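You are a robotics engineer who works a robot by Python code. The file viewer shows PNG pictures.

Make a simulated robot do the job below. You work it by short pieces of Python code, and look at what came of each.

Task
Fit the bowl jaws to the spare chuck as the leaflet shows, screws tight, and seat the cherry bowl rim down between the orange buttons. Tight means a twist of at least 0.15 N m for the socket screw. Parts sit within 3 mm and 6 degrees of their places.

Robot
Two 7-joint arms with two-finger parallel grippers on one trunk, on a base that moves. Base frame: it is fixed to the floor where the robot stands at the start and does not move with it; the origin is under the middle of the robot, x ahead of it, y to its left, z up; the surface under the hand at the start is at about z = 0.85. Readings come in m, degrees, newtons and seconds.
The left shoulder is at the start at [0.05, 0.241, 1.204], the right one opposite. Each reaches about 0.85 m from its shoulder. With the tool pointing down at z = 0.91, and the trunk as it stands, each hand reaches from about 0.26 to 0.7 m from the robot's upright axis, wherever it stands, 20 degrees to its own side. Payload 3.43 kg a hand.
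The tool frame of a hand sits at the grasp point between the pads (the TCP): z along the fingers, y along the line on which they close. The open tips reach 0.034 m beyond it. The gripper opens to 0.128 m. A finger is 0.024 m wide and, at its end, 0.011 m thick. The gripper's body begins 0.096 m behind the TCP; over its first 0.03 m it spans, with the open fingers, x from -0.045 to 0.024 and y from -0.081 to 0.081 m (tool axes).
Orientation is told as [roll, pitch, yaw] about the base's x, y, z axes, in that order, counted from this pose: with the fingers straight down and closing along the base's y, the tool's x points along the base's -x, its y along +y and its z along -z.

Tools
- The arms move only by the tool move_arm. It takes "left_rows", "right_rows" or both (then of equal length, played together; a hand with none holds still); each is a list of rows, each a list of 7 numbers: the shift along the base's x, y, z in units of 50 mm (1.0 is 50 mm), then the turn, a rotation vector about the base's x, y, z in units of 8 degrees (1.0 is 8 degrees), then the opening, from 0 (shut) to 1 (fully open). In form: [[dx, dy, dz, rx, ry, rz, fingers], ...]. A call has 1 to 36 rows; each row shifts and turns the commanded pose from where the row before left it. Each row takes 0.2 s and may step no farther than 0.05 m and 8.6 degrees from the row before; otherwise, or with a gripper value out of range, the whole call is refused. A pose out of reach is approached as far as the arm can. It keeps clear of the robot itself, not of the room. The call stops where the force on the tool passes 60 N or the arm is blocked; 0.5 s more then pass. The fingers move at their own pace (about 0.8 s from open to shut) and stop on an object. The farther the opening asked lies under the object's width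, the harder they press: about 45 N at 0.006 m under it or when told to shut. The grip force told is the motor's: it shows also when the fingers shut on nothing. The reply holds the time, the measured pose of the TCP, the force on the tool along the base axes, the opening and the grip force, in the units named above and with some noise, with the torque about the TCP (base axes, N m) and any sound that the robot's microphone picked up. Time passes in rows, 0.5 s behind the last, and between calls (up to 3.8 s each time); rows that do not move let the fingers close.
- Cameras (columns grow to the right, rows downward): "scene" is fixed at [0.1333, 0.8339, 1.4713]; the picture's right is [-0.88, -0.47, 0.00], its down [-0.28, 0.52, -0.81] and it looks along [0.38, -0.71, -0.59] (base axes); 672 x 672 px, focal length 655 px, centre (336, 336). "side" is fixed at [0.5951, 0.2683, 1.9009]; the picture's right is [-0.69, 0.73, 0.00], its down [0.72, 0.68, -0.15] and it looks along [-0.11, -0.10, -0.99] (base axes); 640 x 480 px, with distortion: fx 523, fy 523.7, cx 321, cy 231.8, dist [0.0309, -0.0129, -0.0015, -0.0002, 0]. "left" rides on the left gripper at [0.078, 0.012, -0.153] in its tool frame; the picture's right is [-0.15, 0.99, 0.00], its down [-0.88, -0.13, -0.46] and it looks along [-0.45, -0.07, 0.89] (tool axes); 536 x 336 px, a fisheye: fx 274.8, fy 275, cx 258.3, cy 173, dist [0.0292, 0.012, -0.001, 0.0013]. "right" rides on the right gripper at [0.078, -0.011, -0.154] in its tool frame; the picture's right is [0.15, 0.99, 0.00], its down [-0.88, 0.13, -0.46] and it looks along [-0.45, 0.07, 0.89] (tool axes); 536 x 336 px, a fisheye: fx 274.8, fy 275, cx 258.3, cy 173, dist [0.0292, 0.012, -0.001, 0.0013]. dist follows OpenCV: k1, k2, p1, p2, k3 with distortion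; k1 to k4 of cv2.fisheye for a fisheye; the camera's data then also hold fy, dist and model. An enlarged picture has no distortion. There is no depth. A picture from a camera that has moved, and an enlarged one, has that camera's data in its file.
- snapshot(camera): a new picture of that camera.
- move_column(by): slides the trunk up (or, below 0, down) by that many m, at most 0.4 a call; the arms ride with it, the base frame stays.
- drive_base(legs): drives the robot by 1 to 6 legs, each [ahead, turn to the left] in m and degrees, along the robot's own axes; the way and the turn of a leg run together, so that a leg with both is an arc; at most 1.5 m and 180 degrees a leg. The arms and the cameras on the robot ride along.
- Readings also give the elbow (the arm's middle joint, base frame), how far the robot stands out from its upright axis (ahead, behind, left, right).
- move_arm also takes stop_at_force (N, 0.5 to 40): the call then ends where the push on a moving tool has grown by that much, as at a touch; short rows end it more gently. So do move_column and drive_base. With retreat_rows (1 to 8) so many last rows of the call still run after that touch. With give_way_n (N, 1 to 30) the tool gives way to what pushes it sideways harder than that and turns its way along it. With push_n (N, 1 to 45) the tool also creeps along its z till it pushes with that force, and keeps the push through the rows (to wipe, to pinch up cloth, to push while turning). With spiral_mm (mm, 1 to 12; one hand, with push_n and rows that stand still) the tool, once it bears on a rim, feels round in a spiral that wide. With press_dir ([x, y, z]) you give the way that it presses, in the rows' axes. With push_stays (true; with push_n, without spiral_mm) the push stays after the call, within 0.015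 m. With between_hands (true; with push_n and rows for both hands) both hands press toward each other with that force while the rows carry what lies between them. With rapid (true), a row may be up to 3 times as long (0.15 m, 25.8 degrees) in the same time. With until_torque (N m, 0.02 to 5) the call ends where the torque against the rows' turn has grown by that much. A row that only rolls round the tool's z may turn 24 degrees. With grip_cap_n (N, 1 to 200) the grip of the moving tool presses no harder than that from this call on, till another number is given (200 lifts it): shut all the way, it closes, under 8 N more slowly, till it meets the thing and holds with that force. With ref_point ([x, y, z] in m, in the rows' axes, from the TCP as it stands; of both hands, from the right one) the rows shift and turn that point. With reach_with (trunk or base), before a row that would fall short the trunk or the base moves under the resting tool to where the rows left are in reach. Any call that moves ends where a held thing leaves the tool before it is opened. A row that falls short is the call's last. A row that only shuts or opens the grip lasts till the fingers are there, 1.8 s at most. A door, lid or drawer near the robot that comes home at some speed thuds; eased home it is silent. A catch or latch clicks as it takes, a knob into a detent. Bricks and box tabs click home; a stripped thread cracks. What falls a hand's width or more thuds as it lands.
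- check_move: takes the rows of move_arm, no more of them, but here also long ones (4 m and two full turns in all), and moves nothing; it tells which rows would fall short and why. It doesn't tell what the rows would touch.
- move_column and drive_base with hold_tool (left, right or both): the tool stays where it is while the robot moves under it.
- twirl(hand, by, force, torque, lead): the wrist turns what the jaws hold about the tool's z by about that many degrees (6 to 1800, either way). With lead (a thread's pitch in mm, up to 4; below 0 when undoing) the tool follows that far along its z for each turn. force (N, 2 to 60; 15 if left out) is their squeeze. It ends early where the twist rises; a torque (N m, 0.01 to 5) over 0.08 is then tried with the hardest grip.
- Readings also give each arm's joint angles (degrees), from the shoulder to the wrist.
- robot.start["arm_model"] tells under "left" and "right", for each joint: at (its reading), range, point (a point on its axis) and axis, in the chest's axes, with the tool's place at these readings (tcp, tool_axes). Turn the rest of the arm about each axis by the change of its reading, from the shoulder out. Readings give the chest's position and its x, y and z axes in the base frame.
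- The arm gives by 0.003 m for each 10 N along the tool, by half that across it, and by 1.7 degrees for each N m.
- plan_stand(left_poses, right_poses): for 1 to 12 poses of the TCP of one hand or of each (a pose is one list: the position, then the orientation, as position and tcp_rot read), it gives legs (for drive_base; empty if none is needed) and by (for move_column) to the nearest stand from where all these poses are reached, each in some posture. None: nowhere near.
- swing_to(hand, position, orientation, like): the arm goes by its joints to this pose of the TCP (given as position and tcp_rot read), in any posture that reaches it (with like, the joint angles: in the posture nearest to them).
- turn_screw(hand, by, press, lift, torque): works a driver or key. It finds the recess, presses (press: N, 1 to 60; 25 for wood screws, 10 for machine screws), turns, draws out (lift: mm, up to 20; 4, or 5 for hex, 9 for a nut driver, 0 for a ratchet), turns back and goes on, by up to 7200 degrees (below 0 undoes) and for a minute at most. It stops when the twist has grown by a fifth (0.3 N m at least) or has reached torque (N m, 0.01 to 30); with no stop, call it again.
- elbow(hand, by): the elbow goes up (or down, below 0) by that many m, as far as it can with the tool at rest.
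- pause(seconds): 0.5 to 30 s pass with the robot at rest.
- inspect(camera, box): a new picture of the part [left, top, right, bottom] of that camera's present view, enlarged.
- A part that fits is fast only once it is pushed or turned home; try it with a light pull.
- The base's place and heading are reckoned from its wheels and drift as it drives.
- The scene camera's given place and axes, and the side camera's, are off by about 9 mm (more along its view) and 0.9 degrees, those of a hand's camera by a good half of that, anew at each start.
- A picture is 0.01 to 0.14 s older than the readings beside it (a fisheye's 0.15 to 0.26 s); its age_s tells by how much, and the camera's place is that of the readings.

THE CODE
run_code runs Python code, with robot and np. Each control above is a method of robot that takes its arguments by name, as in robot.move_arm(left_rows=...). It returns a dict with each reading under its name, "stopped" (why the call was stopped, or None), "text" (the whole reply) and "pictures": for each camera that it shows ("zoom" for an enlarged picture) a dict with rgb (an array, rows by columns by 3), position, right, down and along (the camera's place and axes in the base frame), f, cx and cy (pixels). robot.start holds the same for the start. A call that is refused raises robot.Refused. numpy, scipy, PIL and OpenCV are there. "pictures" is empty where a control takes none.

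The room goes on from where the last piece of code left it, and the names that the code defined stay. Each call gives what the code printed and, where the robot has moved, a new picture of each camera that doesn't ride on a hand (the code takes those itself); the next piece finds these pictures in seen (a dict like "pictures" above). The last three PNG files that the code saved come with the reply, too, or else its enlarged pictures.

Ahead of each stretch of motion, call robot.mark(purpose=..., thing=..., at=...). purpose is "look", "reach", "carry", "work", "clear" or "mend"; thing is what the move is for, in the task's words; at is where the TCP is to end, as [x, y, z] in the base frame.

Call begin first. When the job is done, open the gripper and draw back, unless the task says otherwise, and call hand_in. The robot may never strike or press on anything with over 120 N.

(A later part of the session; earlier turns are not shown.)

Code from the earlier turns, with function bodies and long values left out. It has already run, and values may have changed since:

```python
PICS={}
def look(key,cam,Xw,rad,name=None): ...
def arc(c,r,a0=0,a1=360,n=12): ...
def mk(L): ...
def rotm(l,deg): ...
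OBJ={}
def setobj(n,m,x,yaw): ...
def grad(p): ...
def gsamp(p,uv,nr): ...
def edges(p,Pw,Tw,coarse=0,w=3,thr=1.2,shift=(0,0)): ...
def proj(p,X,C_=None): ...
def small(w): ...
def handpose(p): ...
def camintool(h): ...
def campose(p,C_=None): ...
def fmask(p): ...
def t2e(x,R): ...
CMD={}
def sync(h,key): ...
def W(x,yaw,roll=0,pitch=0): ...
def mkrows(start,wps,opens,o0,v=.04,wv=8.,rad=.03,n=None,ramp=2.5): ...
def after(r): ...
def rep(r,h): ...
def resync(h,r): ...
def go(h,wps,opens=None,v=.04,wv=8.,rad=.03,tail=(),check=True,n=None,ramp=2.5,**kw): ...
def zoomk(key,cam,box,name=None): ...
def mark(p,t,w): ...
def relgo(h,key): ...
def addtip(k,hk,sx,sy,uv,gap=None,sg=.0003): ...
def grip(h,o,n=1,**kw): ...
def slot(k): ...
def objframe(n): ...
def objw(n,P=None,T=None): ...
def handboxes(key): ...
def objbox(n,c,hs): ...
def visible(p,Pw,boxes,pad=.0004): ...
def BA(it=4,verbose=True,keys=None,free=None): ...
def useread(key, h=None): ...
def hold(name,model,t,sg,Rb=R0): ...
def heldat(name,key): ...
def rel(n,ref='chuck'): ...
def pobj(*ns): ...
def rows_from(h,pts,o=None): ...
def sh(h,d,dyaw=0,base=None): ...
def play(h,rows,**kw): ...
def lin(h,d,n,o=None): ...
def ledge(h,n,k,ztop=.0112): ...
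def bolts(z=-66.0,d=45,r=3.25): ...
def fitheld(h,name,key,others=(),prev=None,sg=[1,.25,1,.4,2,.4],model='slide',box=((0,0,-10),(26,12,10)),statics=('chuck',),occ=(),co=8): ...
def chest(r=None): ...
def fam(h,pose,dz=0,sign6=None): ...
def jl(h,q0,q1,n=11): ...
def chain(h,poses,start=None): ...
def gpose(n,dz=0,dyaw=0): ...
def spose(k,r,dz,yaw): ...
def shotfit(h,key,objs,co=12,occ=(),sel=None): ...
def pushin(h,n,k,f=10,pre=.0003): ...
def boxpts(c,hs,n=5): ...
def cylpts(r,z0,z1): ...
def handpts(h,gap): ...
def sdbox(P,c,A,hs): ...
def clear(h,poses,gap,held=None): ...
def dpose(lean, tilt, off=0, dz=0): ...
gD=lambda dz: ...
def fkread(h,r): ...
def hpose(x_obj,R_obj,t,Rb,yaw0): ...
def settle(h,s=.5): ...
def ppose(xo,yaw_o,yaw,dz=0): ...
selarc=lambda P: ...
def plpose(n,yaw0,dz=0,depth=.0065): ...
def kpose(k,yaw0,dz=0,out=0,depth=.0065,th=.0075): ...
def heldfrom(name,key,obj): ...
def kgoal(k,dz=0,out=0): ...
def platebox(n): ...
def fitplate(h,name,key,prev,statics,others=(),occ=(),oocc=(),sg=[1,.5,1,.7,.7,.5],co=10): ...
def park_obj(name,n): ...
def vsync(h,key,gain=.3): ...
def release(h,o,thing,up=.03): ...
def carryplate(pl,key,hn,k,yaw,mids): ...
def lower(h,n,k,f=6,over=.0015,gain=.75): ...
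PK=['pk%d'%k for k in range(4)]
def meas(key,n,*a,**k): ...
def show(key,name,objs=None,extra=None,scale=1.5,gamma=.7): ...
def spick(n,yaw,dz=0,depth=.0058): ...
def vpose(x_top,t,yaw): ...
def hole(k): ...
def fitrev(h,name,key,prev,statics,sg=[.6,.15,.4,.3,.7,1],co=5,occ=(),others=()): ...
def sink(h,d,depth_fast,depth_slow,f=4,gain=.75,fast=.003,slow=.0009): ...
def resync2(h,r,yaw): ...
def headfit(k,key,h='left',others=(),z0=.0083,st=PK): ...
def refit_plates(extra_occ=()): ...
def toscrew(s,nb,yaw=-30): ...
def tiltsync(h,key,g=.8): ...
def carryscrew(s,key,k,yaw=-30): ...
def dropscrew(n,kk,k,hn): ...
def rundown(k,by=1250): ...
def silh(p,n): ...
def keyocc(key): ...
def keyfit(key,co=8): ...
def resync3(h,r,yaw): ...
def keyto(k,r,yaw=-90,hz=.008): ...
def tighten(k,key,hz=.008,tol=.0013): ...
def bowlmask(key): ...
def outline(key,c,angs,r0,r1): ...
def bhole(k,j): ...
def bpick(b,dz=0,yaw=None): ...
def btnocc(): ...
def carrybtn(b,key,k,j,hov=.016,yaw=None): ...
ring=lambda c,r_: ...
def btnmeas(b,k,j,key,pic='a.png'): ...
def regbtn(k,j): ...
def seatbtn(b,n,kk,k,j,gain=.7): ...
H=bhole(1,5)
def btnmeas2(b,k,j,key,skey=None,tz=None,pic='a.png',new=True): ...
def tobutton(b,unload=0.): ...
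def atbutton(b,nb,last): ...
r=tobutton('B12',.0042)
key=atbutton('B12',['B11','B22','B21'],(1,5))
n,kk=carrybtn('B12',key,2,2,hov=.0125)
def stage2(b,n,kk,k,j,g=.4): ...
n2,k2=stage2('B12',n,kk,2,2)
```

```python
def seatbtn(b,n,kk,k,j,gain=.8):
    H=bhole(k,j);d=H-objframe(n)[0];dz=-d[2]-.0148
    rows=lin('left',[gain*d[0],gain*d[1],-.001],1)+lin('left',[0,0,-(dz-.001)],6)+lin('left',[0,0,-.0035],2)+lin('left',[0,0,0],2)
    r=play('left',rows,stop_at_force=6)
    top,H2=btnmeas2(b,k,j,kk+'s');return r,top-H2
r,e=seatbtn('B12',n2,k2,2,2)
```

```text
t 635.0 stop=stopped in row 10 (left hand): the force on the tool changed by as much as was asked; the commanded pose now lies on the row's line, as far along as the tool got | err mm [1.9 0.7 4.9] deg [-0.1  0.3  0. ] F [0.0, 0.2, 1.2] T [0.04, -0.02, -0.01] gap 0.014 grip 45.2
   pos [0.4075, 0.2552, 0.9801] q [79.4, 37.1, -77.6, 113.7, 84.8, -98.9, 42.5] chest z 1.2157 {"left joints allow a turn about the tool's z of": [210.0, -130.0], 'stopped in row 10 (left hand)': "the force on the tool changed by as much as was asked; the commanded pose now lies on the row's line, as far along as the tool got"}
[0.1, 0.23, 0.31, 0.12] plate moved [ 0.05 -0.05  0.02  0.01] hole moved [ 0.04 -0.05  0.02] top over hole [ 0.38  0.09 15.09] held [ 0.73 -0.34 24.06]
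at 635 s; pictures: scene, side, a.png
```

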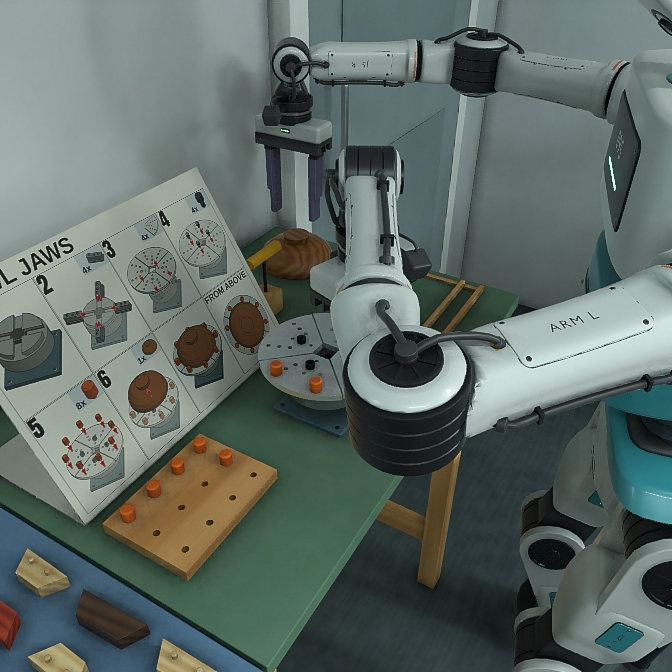

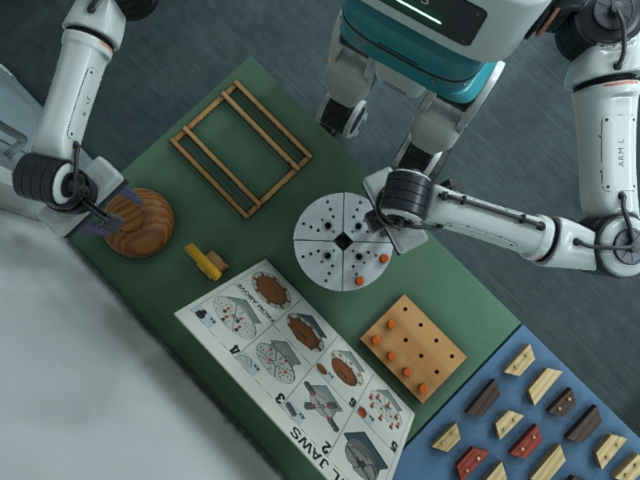

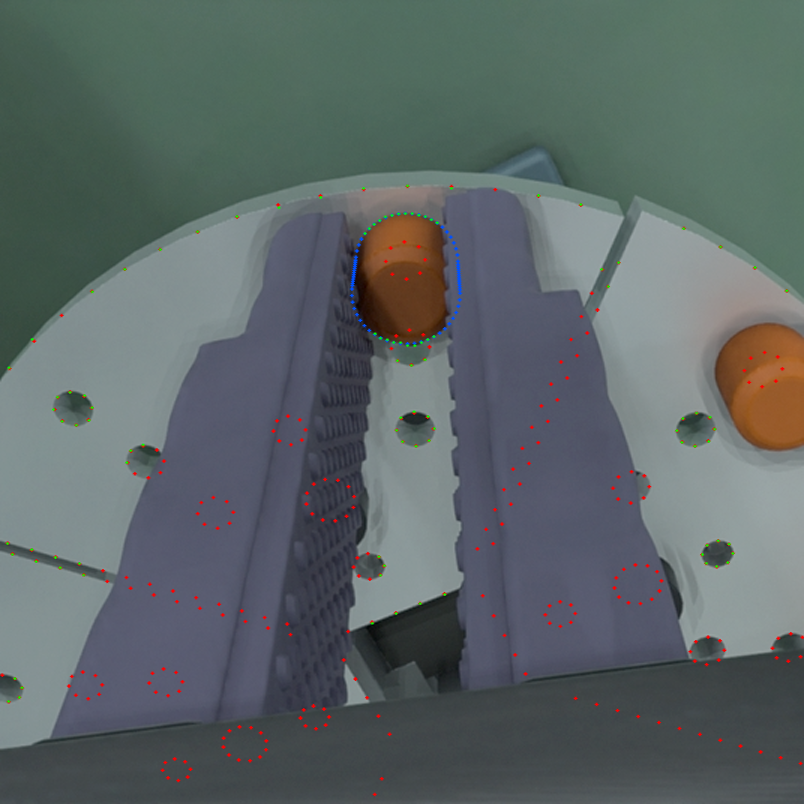

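```python
def fetch(b,nb,last,k,j):
    tobutton(b);key=atbutton(b,nb,last)
    x,R=handpose(PICS[key]);t=R.T@(OBJ[b][1][:3]-x);assert abs(t[0])<.003 and abs(t[1])<.003 and .021<t[2]<.026,t
    n,kk=carrybtn(b,key,k,j,hov=.0125)
    e=objframe(n)[0]-bhole(k,j);assert np.hypot(e[0],e[1])<.004 and e[2]>.0235,e
    return stage2(b,n,kk,k,j,g=.25)
n2,k2=fetch('B11',['B21','B22'],(2,2),2,5)
```

```text
t 635.9 stop=None | err mm [ 0.   0.1 -0.1] deg [-0.1  0.3  0. ] F [0.3, 0.6, 0.0] T [0.02, 0.01, 0.02] gap 0.0238 grip 0.0
   pos [0.4075, 0.2553, 0.98] q [79.4, 37.1, -77.6, 113.8, 84.8, -98.9, 42.5] chest z 1.2158 {'left_mean force': [-0.06, -0.01, 0.03], 'right_mean force': [-0.27, -0.26, -0.05], "left joints allow a turn about the tool's z of": [210.0, -130.0]}
t 638.5 stop=None | err mm [-1.5  0.2 -2.5] deg [0. 0. 0.] F [-0.5, 1.0, 0.3] T [0.02, -0.01, -0.03] gap 0.0277 grip 0.0
   pos [0.5211, 0.3968, 0.9006] q [74.2, 37.7, -78.7, 77.7, 77.5, -88.8, 6.0] chest z 1.2154 {"left joints allow a turn about the tool's z of": [180.0, -170.0]}
t 639.0 stop=None | err mm [-1.1 -0.5 -1.8] deg [0.  0.1 0.2] F [0.5, 0.5, 0.2] T [0.01, 0.0, -0.02] gap 0.0277 grip 0.1
   pos [0.5215, 0.3961, 0.9013] q [74.1, 37.8, -78.7, 78.0, 77.5, -88.8, 6.2] chest z 1.2154 {'left_mean force': [-0.34, -0.12, -0.03], 'right_mean force': [-0.1, 0.14, -0.11]}
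[(117, 117), (100, 100), (108, 108), (117, 117)] [0.23, 0.24, 0.24, 0.24]
[[39.83, -0.17, -1.07], [-0.13, 40.54, 88.65], [-40.1, -0.14, 178.53], [-0.11, -40.51, -91.53]]
[(76, 76), (35, 35), (35, 37)] {'B11': 0.26, 'B21': 0.25, 'B22': 0.23}
B11 in tool [-1.35  0.42 21.74] yaw 17.69
B21 in tool [-41.31  13.38  21.73] yaw 14.27
B22 in tool [-28.43  53.37  21.72] yaw 18.39
vision hand - CMD (mm,deg) [-1.41  0.05 -1.76] [ 0.02  0.03 -0.03]
vision hand - CMD (mm,deg) [-1.41  0.05 -1.76] [ 0.    0.01 -0.03]
t 639.7 stop=None | err mm [-0.6 -0.4 -1.2] deg [-0.   0.1  0.2] F [0.0, -0.2, -0.7] T [-0.02, -0.01, -0.02] gap 0.0141 grip 45.2
   pos [0.5215, 0.3962, 0.9013] q [74.1, 37.8, -78.7, 78.0, 77.5, -88.8, 6.1] chest z 1.2154 {'left_mean force': [-0.07, 0.07, -0.17], 'right_mean force': [0.32, 0.29, -0.1], "left joints allow a turn about the tool's z of": [180.0, -170.0]}
t 642.8 stop=None | err mm [-0.3 -1.2 -0.5] deg [0.  0.1 0.2] F [0.1, 0.4, 0.1] T [0.0, 0.0, -0.02] gap 0.0141 grip 45.8
   pos [0.4001, 0.1926, 0.9889] q [83.1, 27.4, -81.2, 113.2, 86.5, -97.5, 52.2] chest z 1.22 {"left joints allow a turn about the tool's z of": [220.0, -120.0]}
t 643.3 stop=None | err mm [-0.5 -1.4 -0.1] deg [0.  0.1 0.2] F [-0.2, 0.1, -0.3] T [-0.02, 0.0, 0.03] gap 0.0141 grip 44.8
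   pos [0.3999, 0.1924, 0.9893] q [83.1, 27.4, -81.2, 113.2, 86.6, -97.5, 52.2] chest z 1.22 {'left_mean force': [0.12, 0.35, -0.01], 'right_mean force': [0.02, -0.19, 0.07]}
[(22, 22), (7, 7), (23, 23), (57, 59), (12, 12)] {'hB11@lb25': 0.25, 'pk0': 0.25, 'pk1': 0.25, 'pk2': 0.25, 'pk3': 0.26}
held [-1.8  -0.31 21.53 -0.05  0.25  0.  ]
vision hand - CMD (mm,deg) [-0.95 -1.65 -0.15] [ 0.02  0.03 -0.03]
top over hole [-0.5454 -1.8004 27.3592]
t 644.3 stop=None | err mm [-0.1 -1.3 -0.6] deg [0.  0.1 0.2] F [0.5, 0.1, 0.4] T [0.03, 0.01, -0.01] gap 0.0141 grip 45.6
   pos [0.4004, 0.193, 0.9849] q [82.7, 27.5, -81.5, 113.1, 86.0, -97.2, 52.0] chest z 1.22 {'left_mean force': [0.13, -0.07, -0.23], 'right_mean force': [-0.06, -0.01, -0.19], "left joints allow a turn about the tool's z of": [220.0, -120.0]}
[(22, 22), (7, 8), (23, 25), (58, 58), (11, 11)] {'hB11@lb25m': 0.02, 'pk0': 0.01, 'pk1': 0.24, 'pk2': 0.25, 'pk3': 0.25}
held [-1.78 -0.34 21.51  0.    0.19 -0.  ]
vision hand - CMD (mm,deg) [-0.27 -1.85 -0.21] [ 0.03  0.07 -0.  ]
d was [  0.55   1.8  -27.36] now top over hole [ 0.23 -1.57 23.46]
at 644 s; pictures: scene, side, a.png, b.png
```

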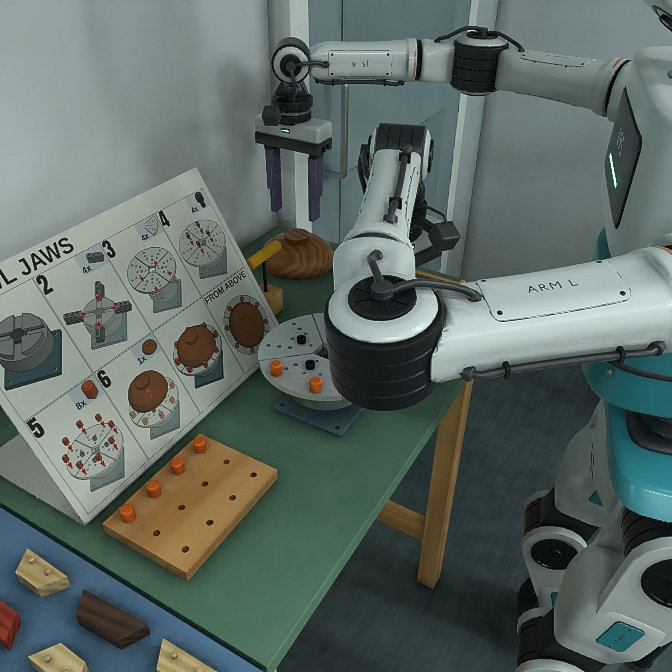

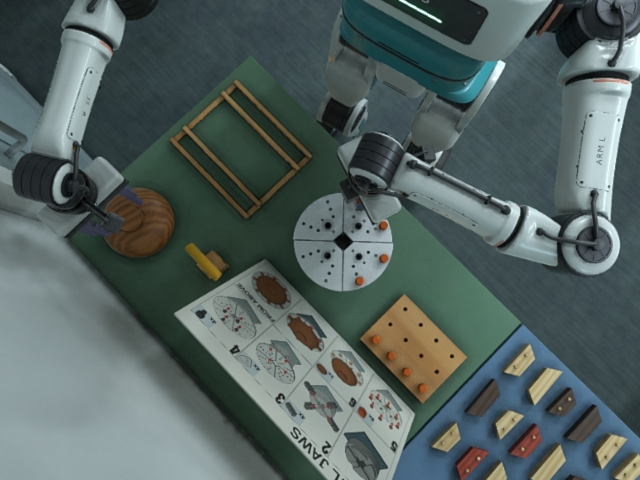

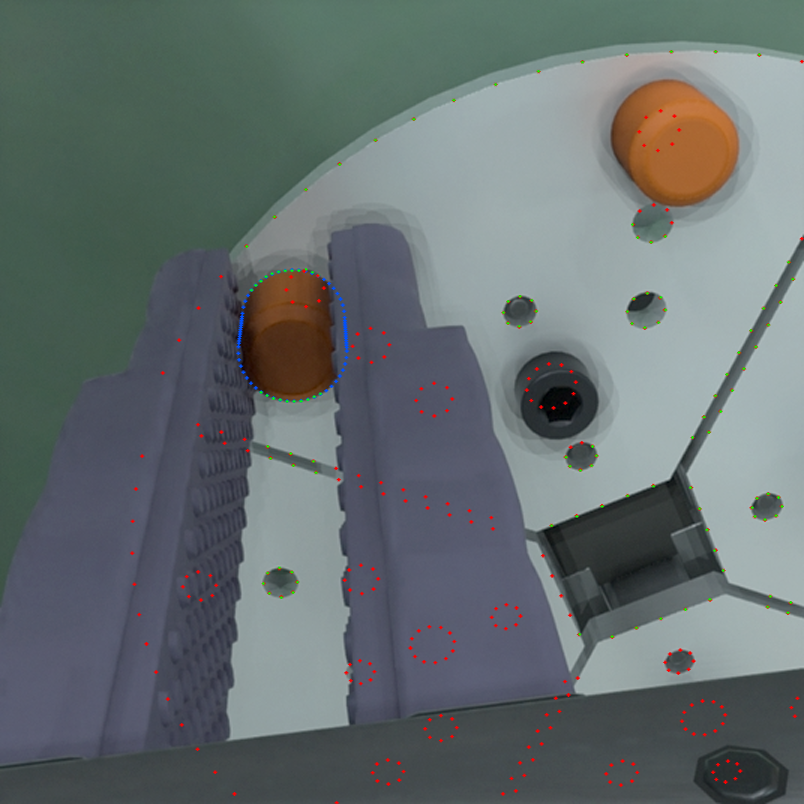

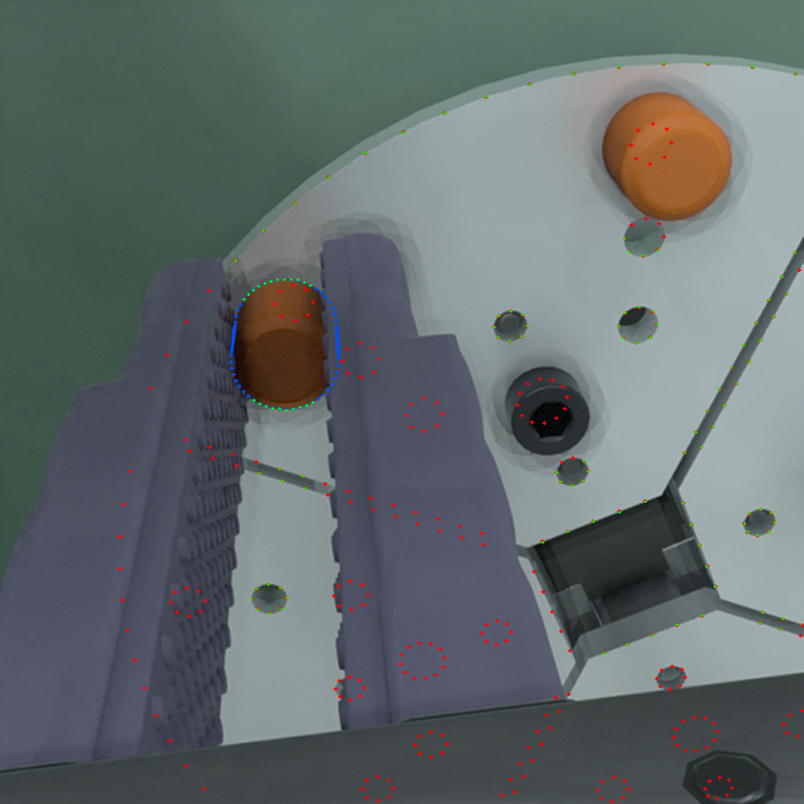

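```python
def finish(b,n,kk,k,j,tol=.0007):
    H=bhole(k,j)
    for it in range(3):
        d=H-objframe(n)[0]
        if np.hypot(d[0],d[1])<tol:break
        dz=max(0,-d[2]-.0148-.0082)
        play('left',lin('left',[.65*d[0],.65*d[1],-dz],1)+lin('left',[0,0,0],3))
        kk=kk+'m';look(kk,'left',H*.7+slot(0)[0]*.3+[0,0,.008],.065)
        n=fitrev('left','h'+b,kk,'h'+b,PK,occ=btnocc(),sg=[.6,.15,.2,.3,.7,1]);print('d was',(d*1e3).round(2),'now top over hole',((objframe(n)[0]-H)*1e3).round(2))
    return seatbtn(b,n,kk,k,j,.7)
r,e=finish('B11',n2,k2,2,5)
```

```text
t 645.2 stop=None | err mm [-0.7 -2.   0.2] deg [0.  0.1 0.2] F [-0.2, 0.3, -0.2] T [-0.02, -0.05, 0.02] gap 0.0141 grip 45.1
   pos [0.3997, 0.1933, 0.9853] q [82.6, 27.8, -81.6, 113.3, 85.9, -97.1, 51.9] chest z 1.22 {'left_mean force': [-0.11, -0.14, -0.15], 'right_mean force': [0.39, -0.21, -0.12], "left joints allow a turn about the tool's z of": [220.0, -120.0]}
[(22, 22), (6, 6), (23, 23), (54, 56), (9, 9)] {'hB11@lb25mm': 0.0, 'pk0': 0.13, 'pk1': 0.24, 'pk2': 0.24, 'pk3': 0.23}
held [-1.78 -0.35 21.5  -0.    0.13  0.  ]
vision hand - CMD (mm,deg) [-0.95 -1.44 -0.82] [0.02 0.1  0.01]
d was [ -0.23   1.57 -23.46] now top over hole [-0.61 -0.14 22.41]
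t 647.6 stop=None | err mm [-1.5 -2.4  2.8] deg [0.  0.1 0.2] F [-0.8, -0.3, 4.4] T [0.01, 0.03, -0.01] gap 0.0141 grip 44.7
   pos [0.3993, 0.193, 0.9767] q [81.6, 27.9, -82.2, 113.2, 84.7, -96.4, 51.7] chest z 1.2193 {'left_mean force': [-1.11, -0.01, 4.64], 'right_mean force': [-0.01, -0.39, 0.02], "left joints allow a turn about the tool's z of": [220.0, -120.0]}
[0.21, 0.25, 0.46, 0.26] plate moved [-0.38 -0.05  0.07 -0.13] hole moved [-0.45  0.04  0.07] top over hole [ 0.35 -0.14 13.72] held [-1.81 -0.35 21.41]
at 648 s; pictures: scene, side, a.png
```

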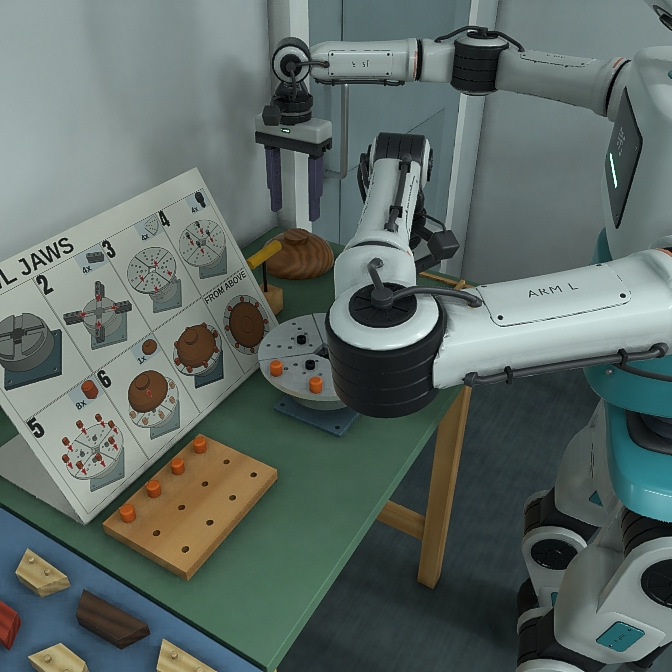

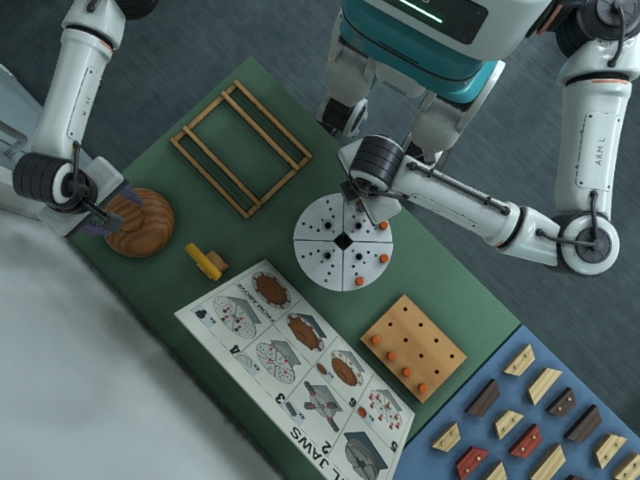

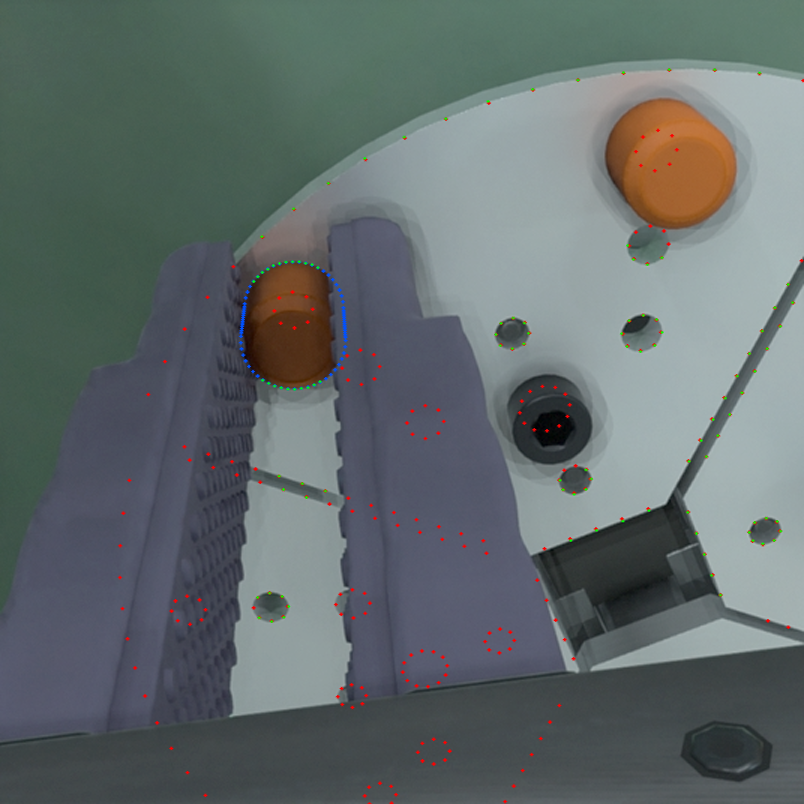

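```python
def fetch(b,nb,last,k,j,rprev):
    un=0 if rprev['stopped'] else max(0,rprev.get('left_mean force',rprev['left_ft_force'])[2])*.00055
    tobutton(b,un if un>.0008 else 0);key=atbutton(b,nb,last)
    x,R=handpose(PICS[key]);t=R.T@(OBJ[b][1][:3]-x);assert abs(t[0])<.003 and abs(t[1])<.003 and .021<t[2]<.026,t
    n,kk=carrybtn(b,key,k,j,hov=.012)
    e=objframe(n)[0]-bhole(k,j);assert np.hypot(e[0],e[1])<.004 and e[2]>.023,e
    return stage2(b,n,kk,k,j,g=.55)
n2,k2=fetch('B21',['B22','B23'],(2,5),3,2,r)
```

```text
t 648.5 stop=None | err mm [-1.3 -2.1  0.4] deg [0.  0.1 0.2] F [-0.2, 0.0, -0.1] T [0.02, 0.0, -0.04] gap 0.0246 grip 0.1
   pos [0.3995, 0.1933, 0.9769] q [81.7, 27.9, -82.2, 113.2, 84.8, -96.4, 51.6] chest z 1.2193 {"left joints allow a turn about the tool's z of": [220.0, -120.0]}
t 651.5 stop=None | err mm [-0.5  2.  -1.2] deg [ 0.1 -0.3  0. ] F [0.1, 0.0, -0.4] T [0.02, 0.02, -0.02] gap 0.0274 grip 0.1
   pos [0.5641, 0.3973, 0.9019] q [78.1, 29.9, -81.8, 63.2, 79.7, -87.2, -0.1] chest z 1.2106 {"left joints allow a turn about the tool's z of": [170.0, -170.0]}
t 652.0 stop=None | err mm [-0.6  1.8 -1. ] deg [ 0.1 -0.3  0. ] F [-0.9, -0.7, -1.1] T [0.01, 0.0, -0.03] gap 0.0274 grip 0.1
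   pos [0.564, 0.3971, 0.9021] q [78.1, 29.9, -81.8, 63.3, 79.7, -87.2, -0.1] chest z 1.2106 {'left_mean force': [0.17, -0.09, 0.08], 'right_mean force': [-0.11, 0.01, 0.11]}
[(117, 117), (100, 100), (99, 99), (117, 117)] [0.22, 0.23, 0.24, 0.21]
[[39.83, -0.17, -1.07], [-0.15, 40.55, 88.63], [-40.09, -0.07, 178.54], [-0.1, -40.51, -91.53]]
[(76, 76), (76, 76), 0] {'B21': 0.25, 'B22': 0.28}
B21 in tool [ 0.43 -1.99 22.96] yaw 14.31
B22 in tool [13.35 37.98 22.97] yaw 18.43
B23 in tool [26.35 78.02 23.05] yaw 24.13
vision hand - CMD (mm,deg) [ 0.97  1.71 -0.53] [ 0.14 -0.25 -0.07]
vision hand - CMD (mm,deg) [ 0.97  1.71 -0.53] [ 0.03 -0.05 -0.07]
t 653.0 stop=None | err mm [ 0.1 -0.5  0.1] deg [-0.  -0.1  0. ] F [0.4, -0.6, 0.6] T [0.01, 0.01, 0.0] gap 0.0214 grip 0.0
   pos [0.5643, 0.3943, 0.903] q [78.1, 29.9, -81.7, 63.6, 79.7, -87.2, 0.3] chest z 1.2106 {"left joints allow a turn about the tool's z of": [170.0, -170.0]}
t 653.8 stop=None | err mm [ 0.1 -0.5  0.1] deg [-0.  -0.1  0. ] F [-0.4, 0.2, -0.1] T [0.0, 0.02, -0.01] gap 0.0138 grip 45.4
   pos [0.5643, 0.3943, 0.903] q [78.1, 29.9, -81.8, 63.6, 79.7, -87.2, 0.3] chest z 1.2106 {'left_mean force': [0.03, -0.15, 0.26], 'right_mean force': [-0.02, -0.08, -0.13], "left joints allow a turn about the tool's z of": [170.0, -170.0]}
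t 657.0 stop=None | err mm [2.1 1.3 0.2] deg [-0.1 -0.1  0. ] F [0.3, 0.7, -0.1] T [0.0, -0.02, 0.01] gap 0.0139 grip 44.5
   pos [0.4457, 0.1497, 0.9903] q [84.2, 16.6, -80.2, 99.5, 85.9, -98.9, 49.1] chest z 1.208 {"left joints allow a turn about the tool's z of": [220.0, -120.0]}
t 657.5 stop=None | err mm [2.3 1.4 0.5] deg [-0.1 -0.1  0. ] F [-0.4, 0.4, 0.3] T [-0.03, -0.01, 0.02] gap 0.0139 grip 45.3
   pos [0.4459, 0.1498, 0.9906] q [84.3, 16.6, -80.2, 99.4, 85.9, -98.9, 49.1] chest z 1.208 {'left_mean force': [0.03, -0.13, 0.18], 'right_mean force': [0.12, -0.09, -0.05]}
[(22, 22), (47, 48), (2, 3), (62, 63), (61, 61)] {'hB21@lb32': 0.01, 'pk0': 0.24, 'pk2': 0.25, 'pk3': 0.25}
held [ 0.46 -0.27 23.02 -0.03  0.15  0.  ]
vision hand - CMD (mm,deg) [1.38 1.16 0.28] [-0.08 -0.   -0.11]
top over hole [ 1.0273  1.2834 27.0234]
t 658.6 stop=None | err mm [0.9 1.  1.4] deg [-0.1 -0.1  0. ] F [-0.1, -0.3, 0.2] T [0.05, 0.04, -0.02] gap 0.0139 grip 45.0
   pos [0.4439, 0.1487, 0.988] q [83.9, 16.6, -80.5, 99.7, 85.5, -98.5, 49.3] chest z 1.208 {'left_mean force': [0.54, 0.02, -0.28], 'right_mean force': [-0.23, 0.07, 0.16], "left joints allow a turn about the tool's z of": [220.0, -120.0]}
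[(22, 22), (41, 41), 0, (61, 61), (60, 60)] {'hB21@lb32m': 0.19, 'pk0': 0.25, 'pk2': 0.26, 'pk3': 0.24}
held [ 0.4  -0.31 22.99  0.02  0.28 -0.  ]
vision hand - CMD (mm,deg) [ 0.9   1.25 -0.01] [-0.16 -0.04 -0.11]
d was [ -1.03  -1.28 -27.02] now top over hole [ 0.04  0.57 23.24]
at 659 s; pictures: scene, side, a.png, b.png
```

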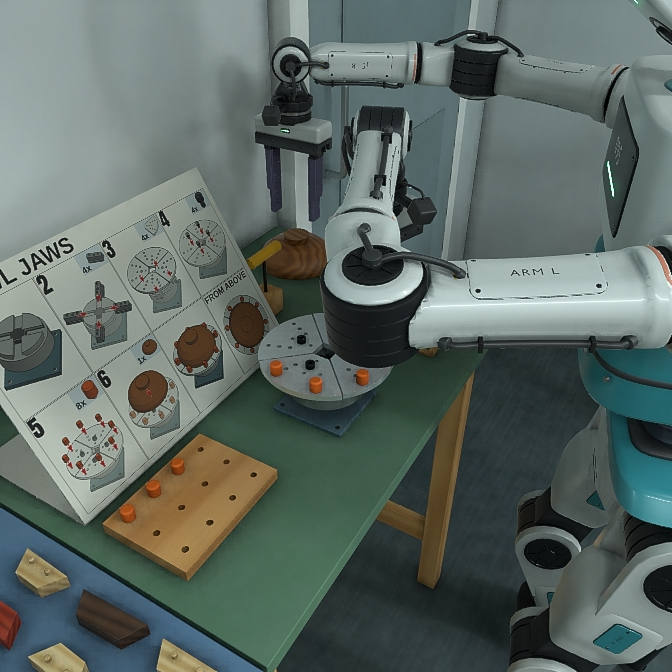

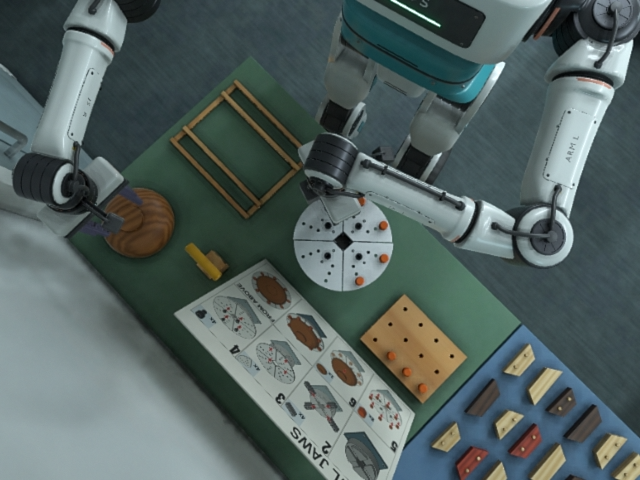

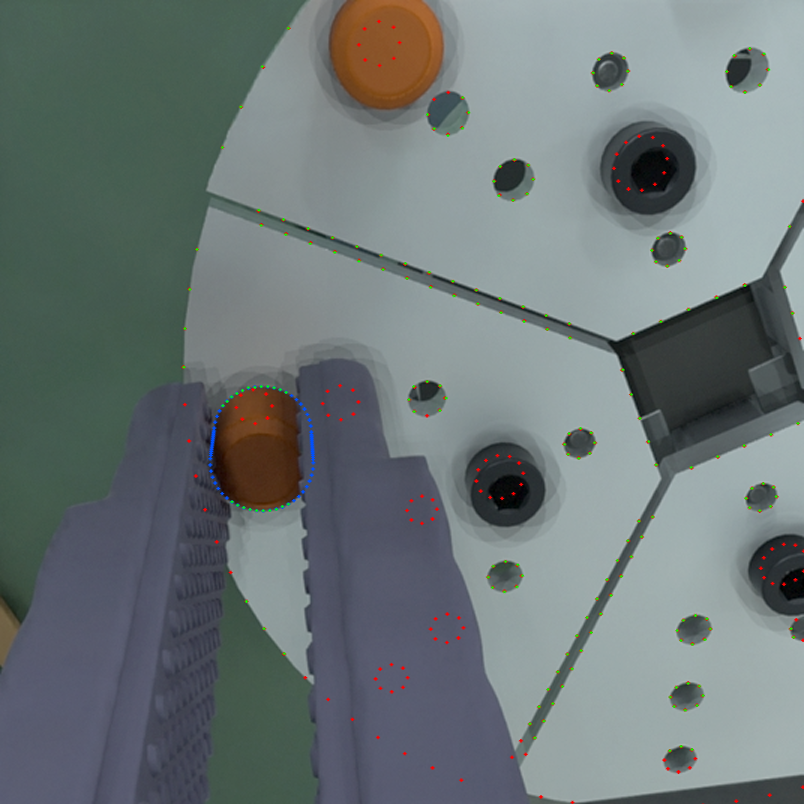

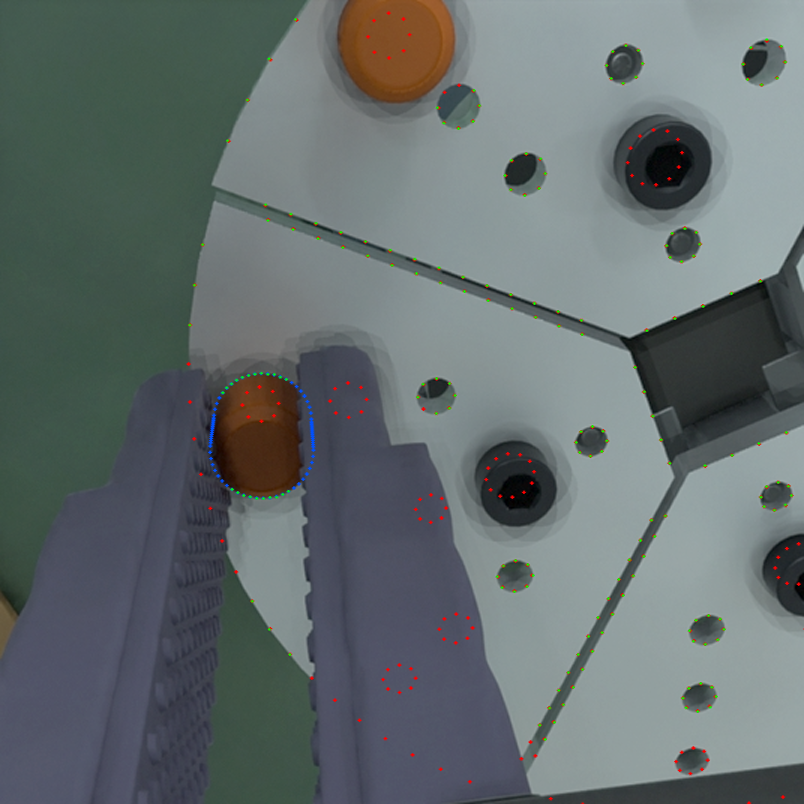

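```python
r,e=finish('B21',n2,k2,3,2)
```

```text
t 661.2 stop=stopped in row 10 (left hand): the force on the tool changed by as much as was asked; the commanded pose now lies on the row's line, as far along as the tool got | err mm [-0.2  1.4  2.8] deg [ 0.  -0.3  0. ] F [0.5, 0.6, 1.3] T [0.03, -0.04, 0.01] gap 0.0139 grip 45.1
   pos [0.4428, 0.1487, 0.9774] q [83.0, 16.7, -81.0, 100.0, 84.4, -97.7, 49.4] chest z 1.208 {"left joints allow a turn about the tool's z of": [220.0, -120.0], 'stopped in row 10 (left hand)': "the force on the tool changed by as much as was asked; the commanded pose now lies on the row's line, as far along as the tool got"}
[0.24, 0.24, 0.25, 0.23] plate moved [ 0.09 -0.15 -0.    0.07] hole moved [ 0.13 -0.19 -0.  ] top over hole [-0.38 -0.35 14.74] held [ 0.54 -0.23 22.99]
at 661 s; pictures: scene, side, a.png
```

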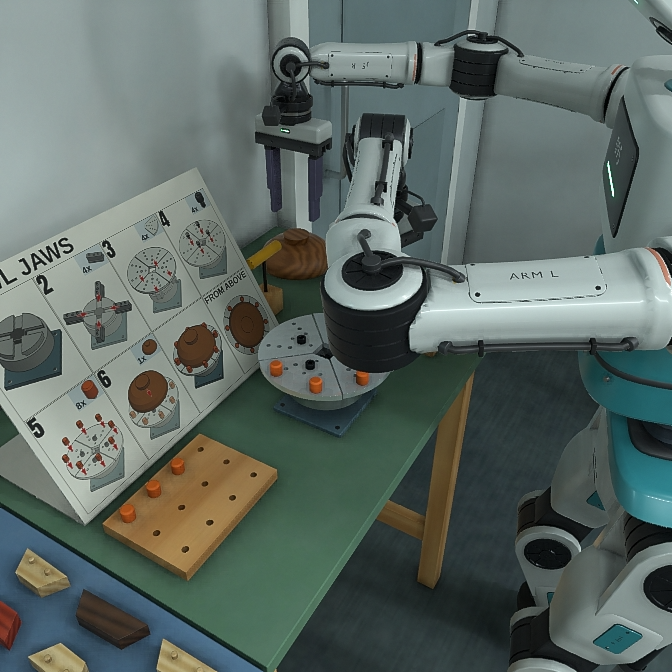

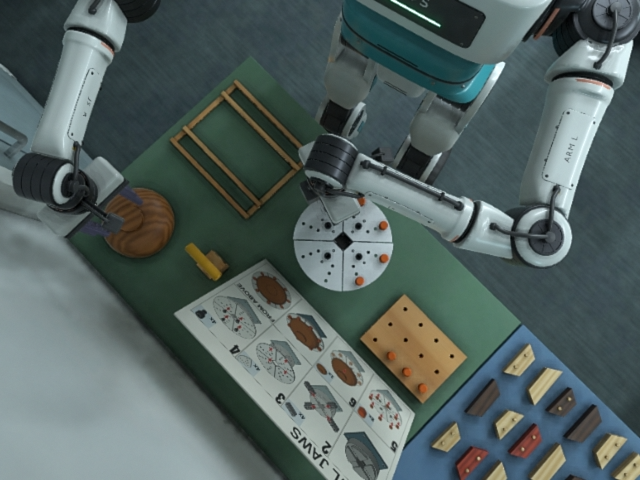

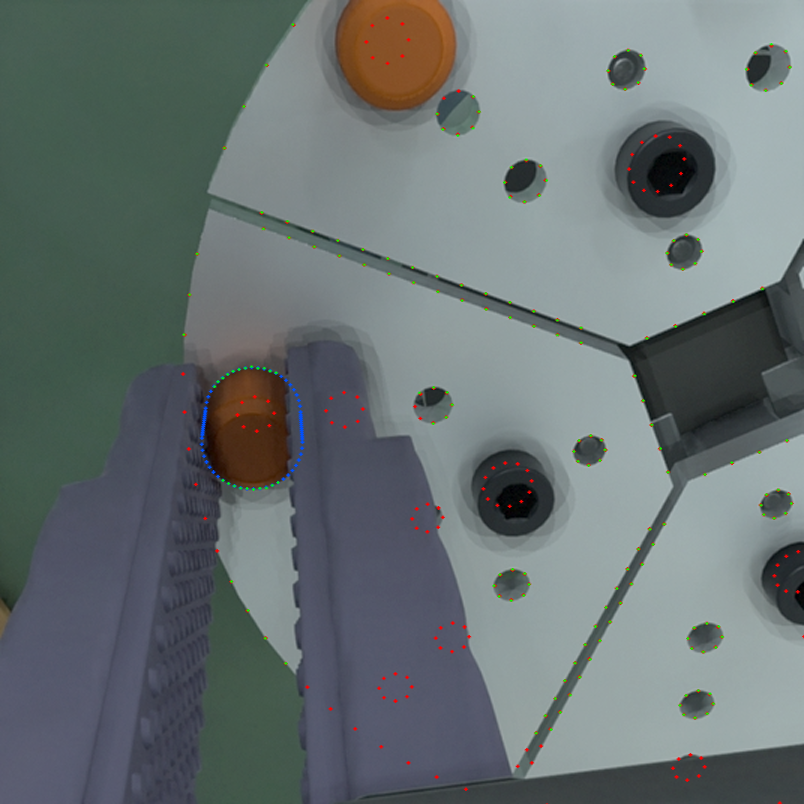

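```python
n2,k2=fetch('B22',['B23'],(3,2),3,5,r)
```

```text
t 661.9 stop=None | err mm [-0.1 -0.1  0. ] deg [ 0.  -0.3  0. ] F [-0.6, 0.1, -0.5] T [0.0, 0.04, -0.02] gap 0.0239 grip 0.0
   pos [0.4427, 0.1486, 0.9774] q [83.0, 16.7, -81.0, 100.0, 84.4, -97.7, 49.4] chest z 1.208 {'left_mean force': [-0.12, 0.24, 0.41], 'right_mean force': [0.15, -0.14, 0.06], "left joints allow a turn about the tool's z of": [220.0, -120.0]}
t 665.3 stop=None | err mm [-0.4  0.3 -0.3] deg [-0.2  0.  -0.2] F [0.4, 0.0, 0.6] T [-0.01, -0.03, 0.02] gap 0.0279 grip 0.0
   pos [0.5655, 0.4376, 0.9028] q [78.7, 31.8, -81.3, 58.6, 80.6, -87.2, -6.9] chest z 1.2074 {"left joints allow a turn about the tool's z of": [160.0, -180.0]}
t 665.8 stop=None | err mm [-0.4  0.3  0. ] deg [-0.2 -0.1 -0.2] F [0.1, 0.2, -0.2] T [0.04, -0.02, -0.03] gap 0.0279 grip 0.0
   pos [0.5655, 0.4376, 0.9031] q [78.7, 31.8, -81.3, 58.6, 80.6, -87.2, -6.8] chest z 1.2074 {'left_mean force': [0.02, 0.45, 0.05], 'right_mean force': [-0.13, 0.23, -0.33]}
[(117, 117), (100, 100), (99, 99), (108, 108)] [0.22, 0.23, 0.24, 0.22]
[[39.83, -0.17, -1.06], [-0.14, 40.53, 88.62], [-40.08, -0.08, 178.54], [-0.11, -40.53, -91.48]]
[(76, 76), (76, 76)] {'B22': 0.27, 'B23': 0.27}
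B22 in tool [-0.24 -0.31 23.71] yaw 18.6
B23 in tool [12.88 39.69 23.62] yaw 24.3
vision hand - CMD (mm,deg) [-0.15  0.45  0.21] [-0.15 -0.12 -0.24]
vision hand - CMD (mm,deg) [-0.15  0.45  0.21] [-0.03 -0.02 -0.24]
t 666.6 stop=None | err mm [-0.3  0.3  0. ] deg [-0.1 -0.  -0.2] F [-0.2, 0.7, -0.1] T [0.0, 0.0, 0.02] gap 0.0145 grip 44.7
   pos [0.5655, 0.4377, 0.9032] q [78.7, 31.8, -81.3, 58.6, 80.6, -87.3, -6.8] chest z 1.2074 {'left_mean force': [-0.15, 0.25, -0.36], 'right_mean force': [-0.03, 0.16, 0.03], "left joints allow a turn about the tool's z of": [160.0, -180.0]}
t 670.1 stop=None | err mm [-0.9 -0.6  1.4] deg [-0.2  0.  -0.2] F [-1.0, -0.9, 0.0] T [-0.01, 0.0, 0.03] gap 0.0145 grip 44.9
   pos [0.5035, 0.1444, 0.9922] q [85.8, 10.2, -79.5, 82.8, 84.7, -98.9, 38.6] chest z 1.2015 {"left joints allow a turn about the tool's z of": [210.0, -130.0]}
t 670.6 stop=None | err mm [-1.  -0.8  1.1] deg [-0.2 -0.1 -0.2] F [-0.3, 0.4, 0.6] T [-0.01, 0.01, 0.03] gap 0.0145 grip 45.1
   pos [0.5034, 0.1442, 0.9919] q [85.8, 10.2, -79.6, 82.8, 84.7, -98.9, 38.6] chest z 1.2015 {'left_mean force': [0.2, -0.36, 0.01], 'right_mean force': [-0.2, -0.01, -0.08]}
[(25, 25), (64, 65), (9, 11), (11, 11), (78, 81)] {'hB22@lb35': 0.26, 'pk0': 0.27, 'pk1': 0.24, 'pk2': 0.04, 'pk3': 0.25}
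held [-0.1  -0.31 23.74 -0.05 -0.02  0.  ]
vision hand - CMD (mm,deg) [ 0.74 -0.81  1.2 ] [-0.14 -0.06 -0.29]
top over hole [ 0.5946 -0.8375 27.9721]
t 671.6 stop=None | err mm [ 0.6 -0.6  0.7] deg [-0.2 -0.1 -0.2] F [-0.7, 1.2, 0.7] T [0.04, 0.02, 0.0] gap 0.0145 grip 44.9
   pos [0.5047, 0.1448, 0.9871] q [85.3, 10.4, -79.8, 83.0, 84.3, -98.5, 38.6] chest z 1.2015 {'left_mean force': [-0.24, -0.11, -0.15], 'right_mean force': [-0.12, 0.12, 0.19], "left joints allow a turn about the tool's z of": [210.0, -130.0]}
[(25, 25), (65, 65), (9, 11), (12, 12), (75, 79)] {'hB22@lb35m': 0.24, 'pk0': 0.25, 'pk1': 0.24, 'pk2': 0.28, 'pk3': 0.24}
held [-0.22 -0.27 23.75 -0.03 -0.16 -0.  ]
vision hand - CMD (mm,deg) [ 0.71 -0.81  0.76] [-0.19 -0.05 -0.3 ]
d was [ -0.59   0.84 -27.97] now top over hole [ 0.35 -0.4  23.05]
at 672 s; pictures: scene, side, a.png, b.png
```

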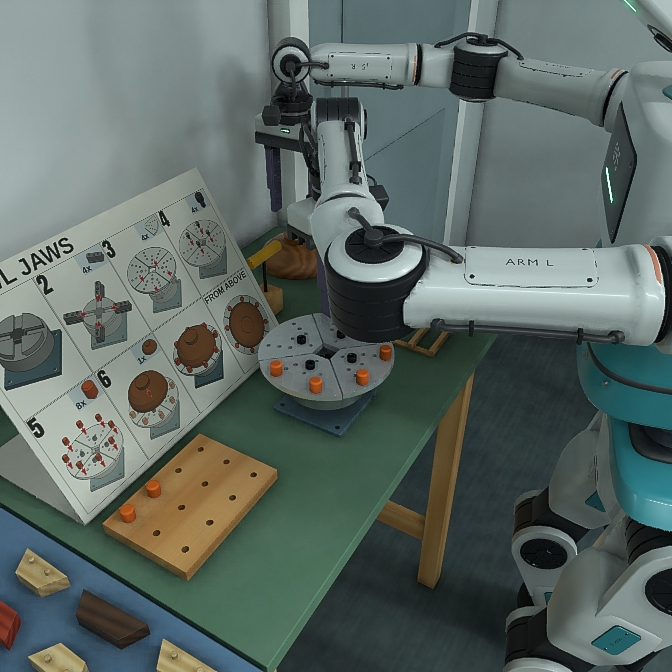

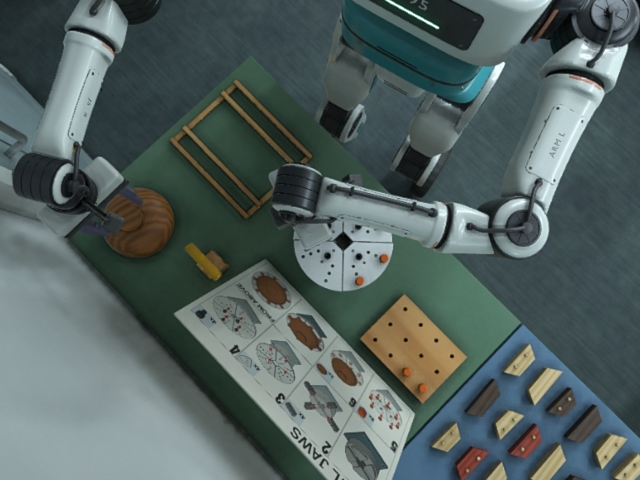

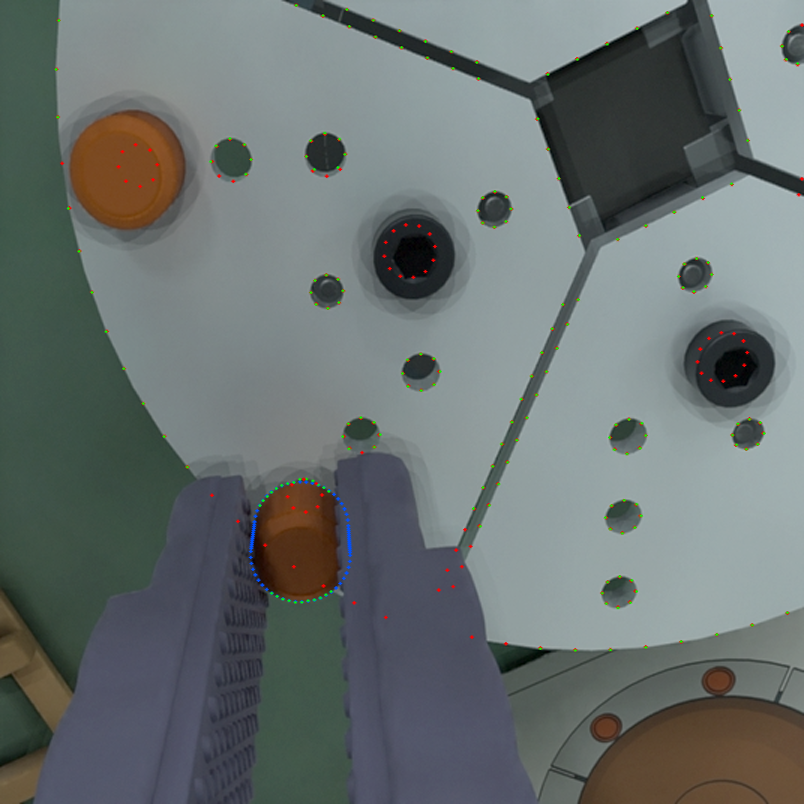

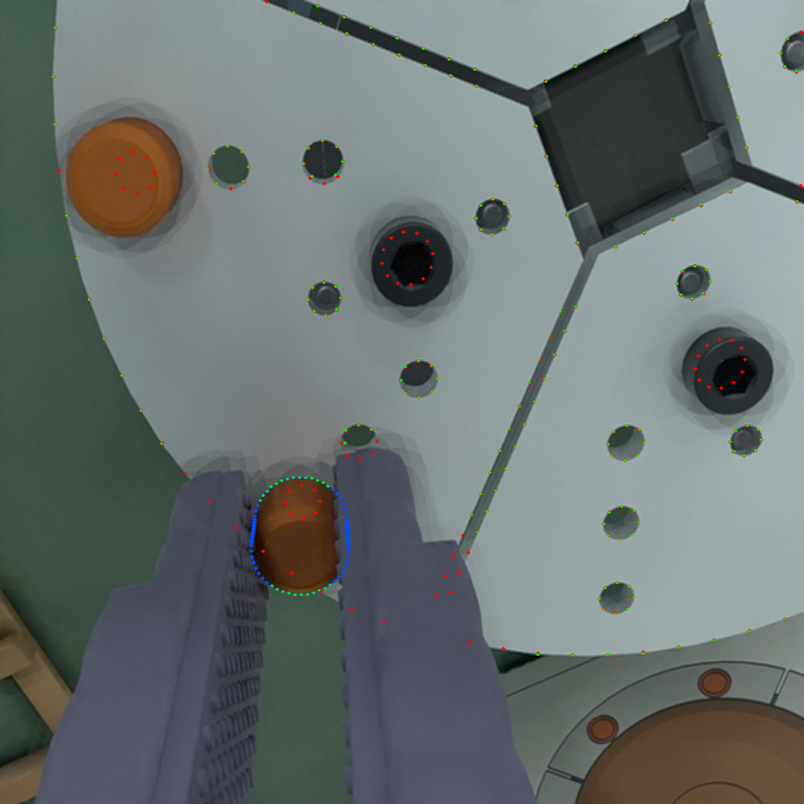

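```python
r,e=finish('B22',n2,k2,3,5)
```

```text
t 674.3 stop=stopped in row 11 (left hand): the force on the tool changed by as much as was asked; the commanded pose now lies on the row's line, as far along as the tool got | err mm [ 1.5 -1.1  4.4] deg [-0.1  0.  -0.2] F [-0.4, -0.4, 1.3] T [0.0, 0.03, -0.02] gap 0.0145 grip 44.2
   pos [0.5053, 0.1446, 0.979] q [84.5, 10.4, -80.2, 82.9, 83.6, -97.9, 38.5] chest z 1.2015 {'left_mean force': [0.33, 0.24, 6.02], 'right_mean force': [-0.46, 0.59, -0.18], "left joints allow a turn about the tool's z of": [210.0, -140.0], 'stopped in row 11 (left hand)': "the force on the tool changed by as much as was asked; the commanded pose now lies on the row's line, as far along as the tool got"}
[0.23, 0.25, 0.24, 0.22, 0.25] plate moved [-0.04 -0.42  0.01  0.45] hole moved [ 0.24 -0.19  0.01] top over hole [ 0.41  0.02 14.91] held [-0.15 -0.3  23.76]
at 674 s; pictures: scene, side, a.png
```

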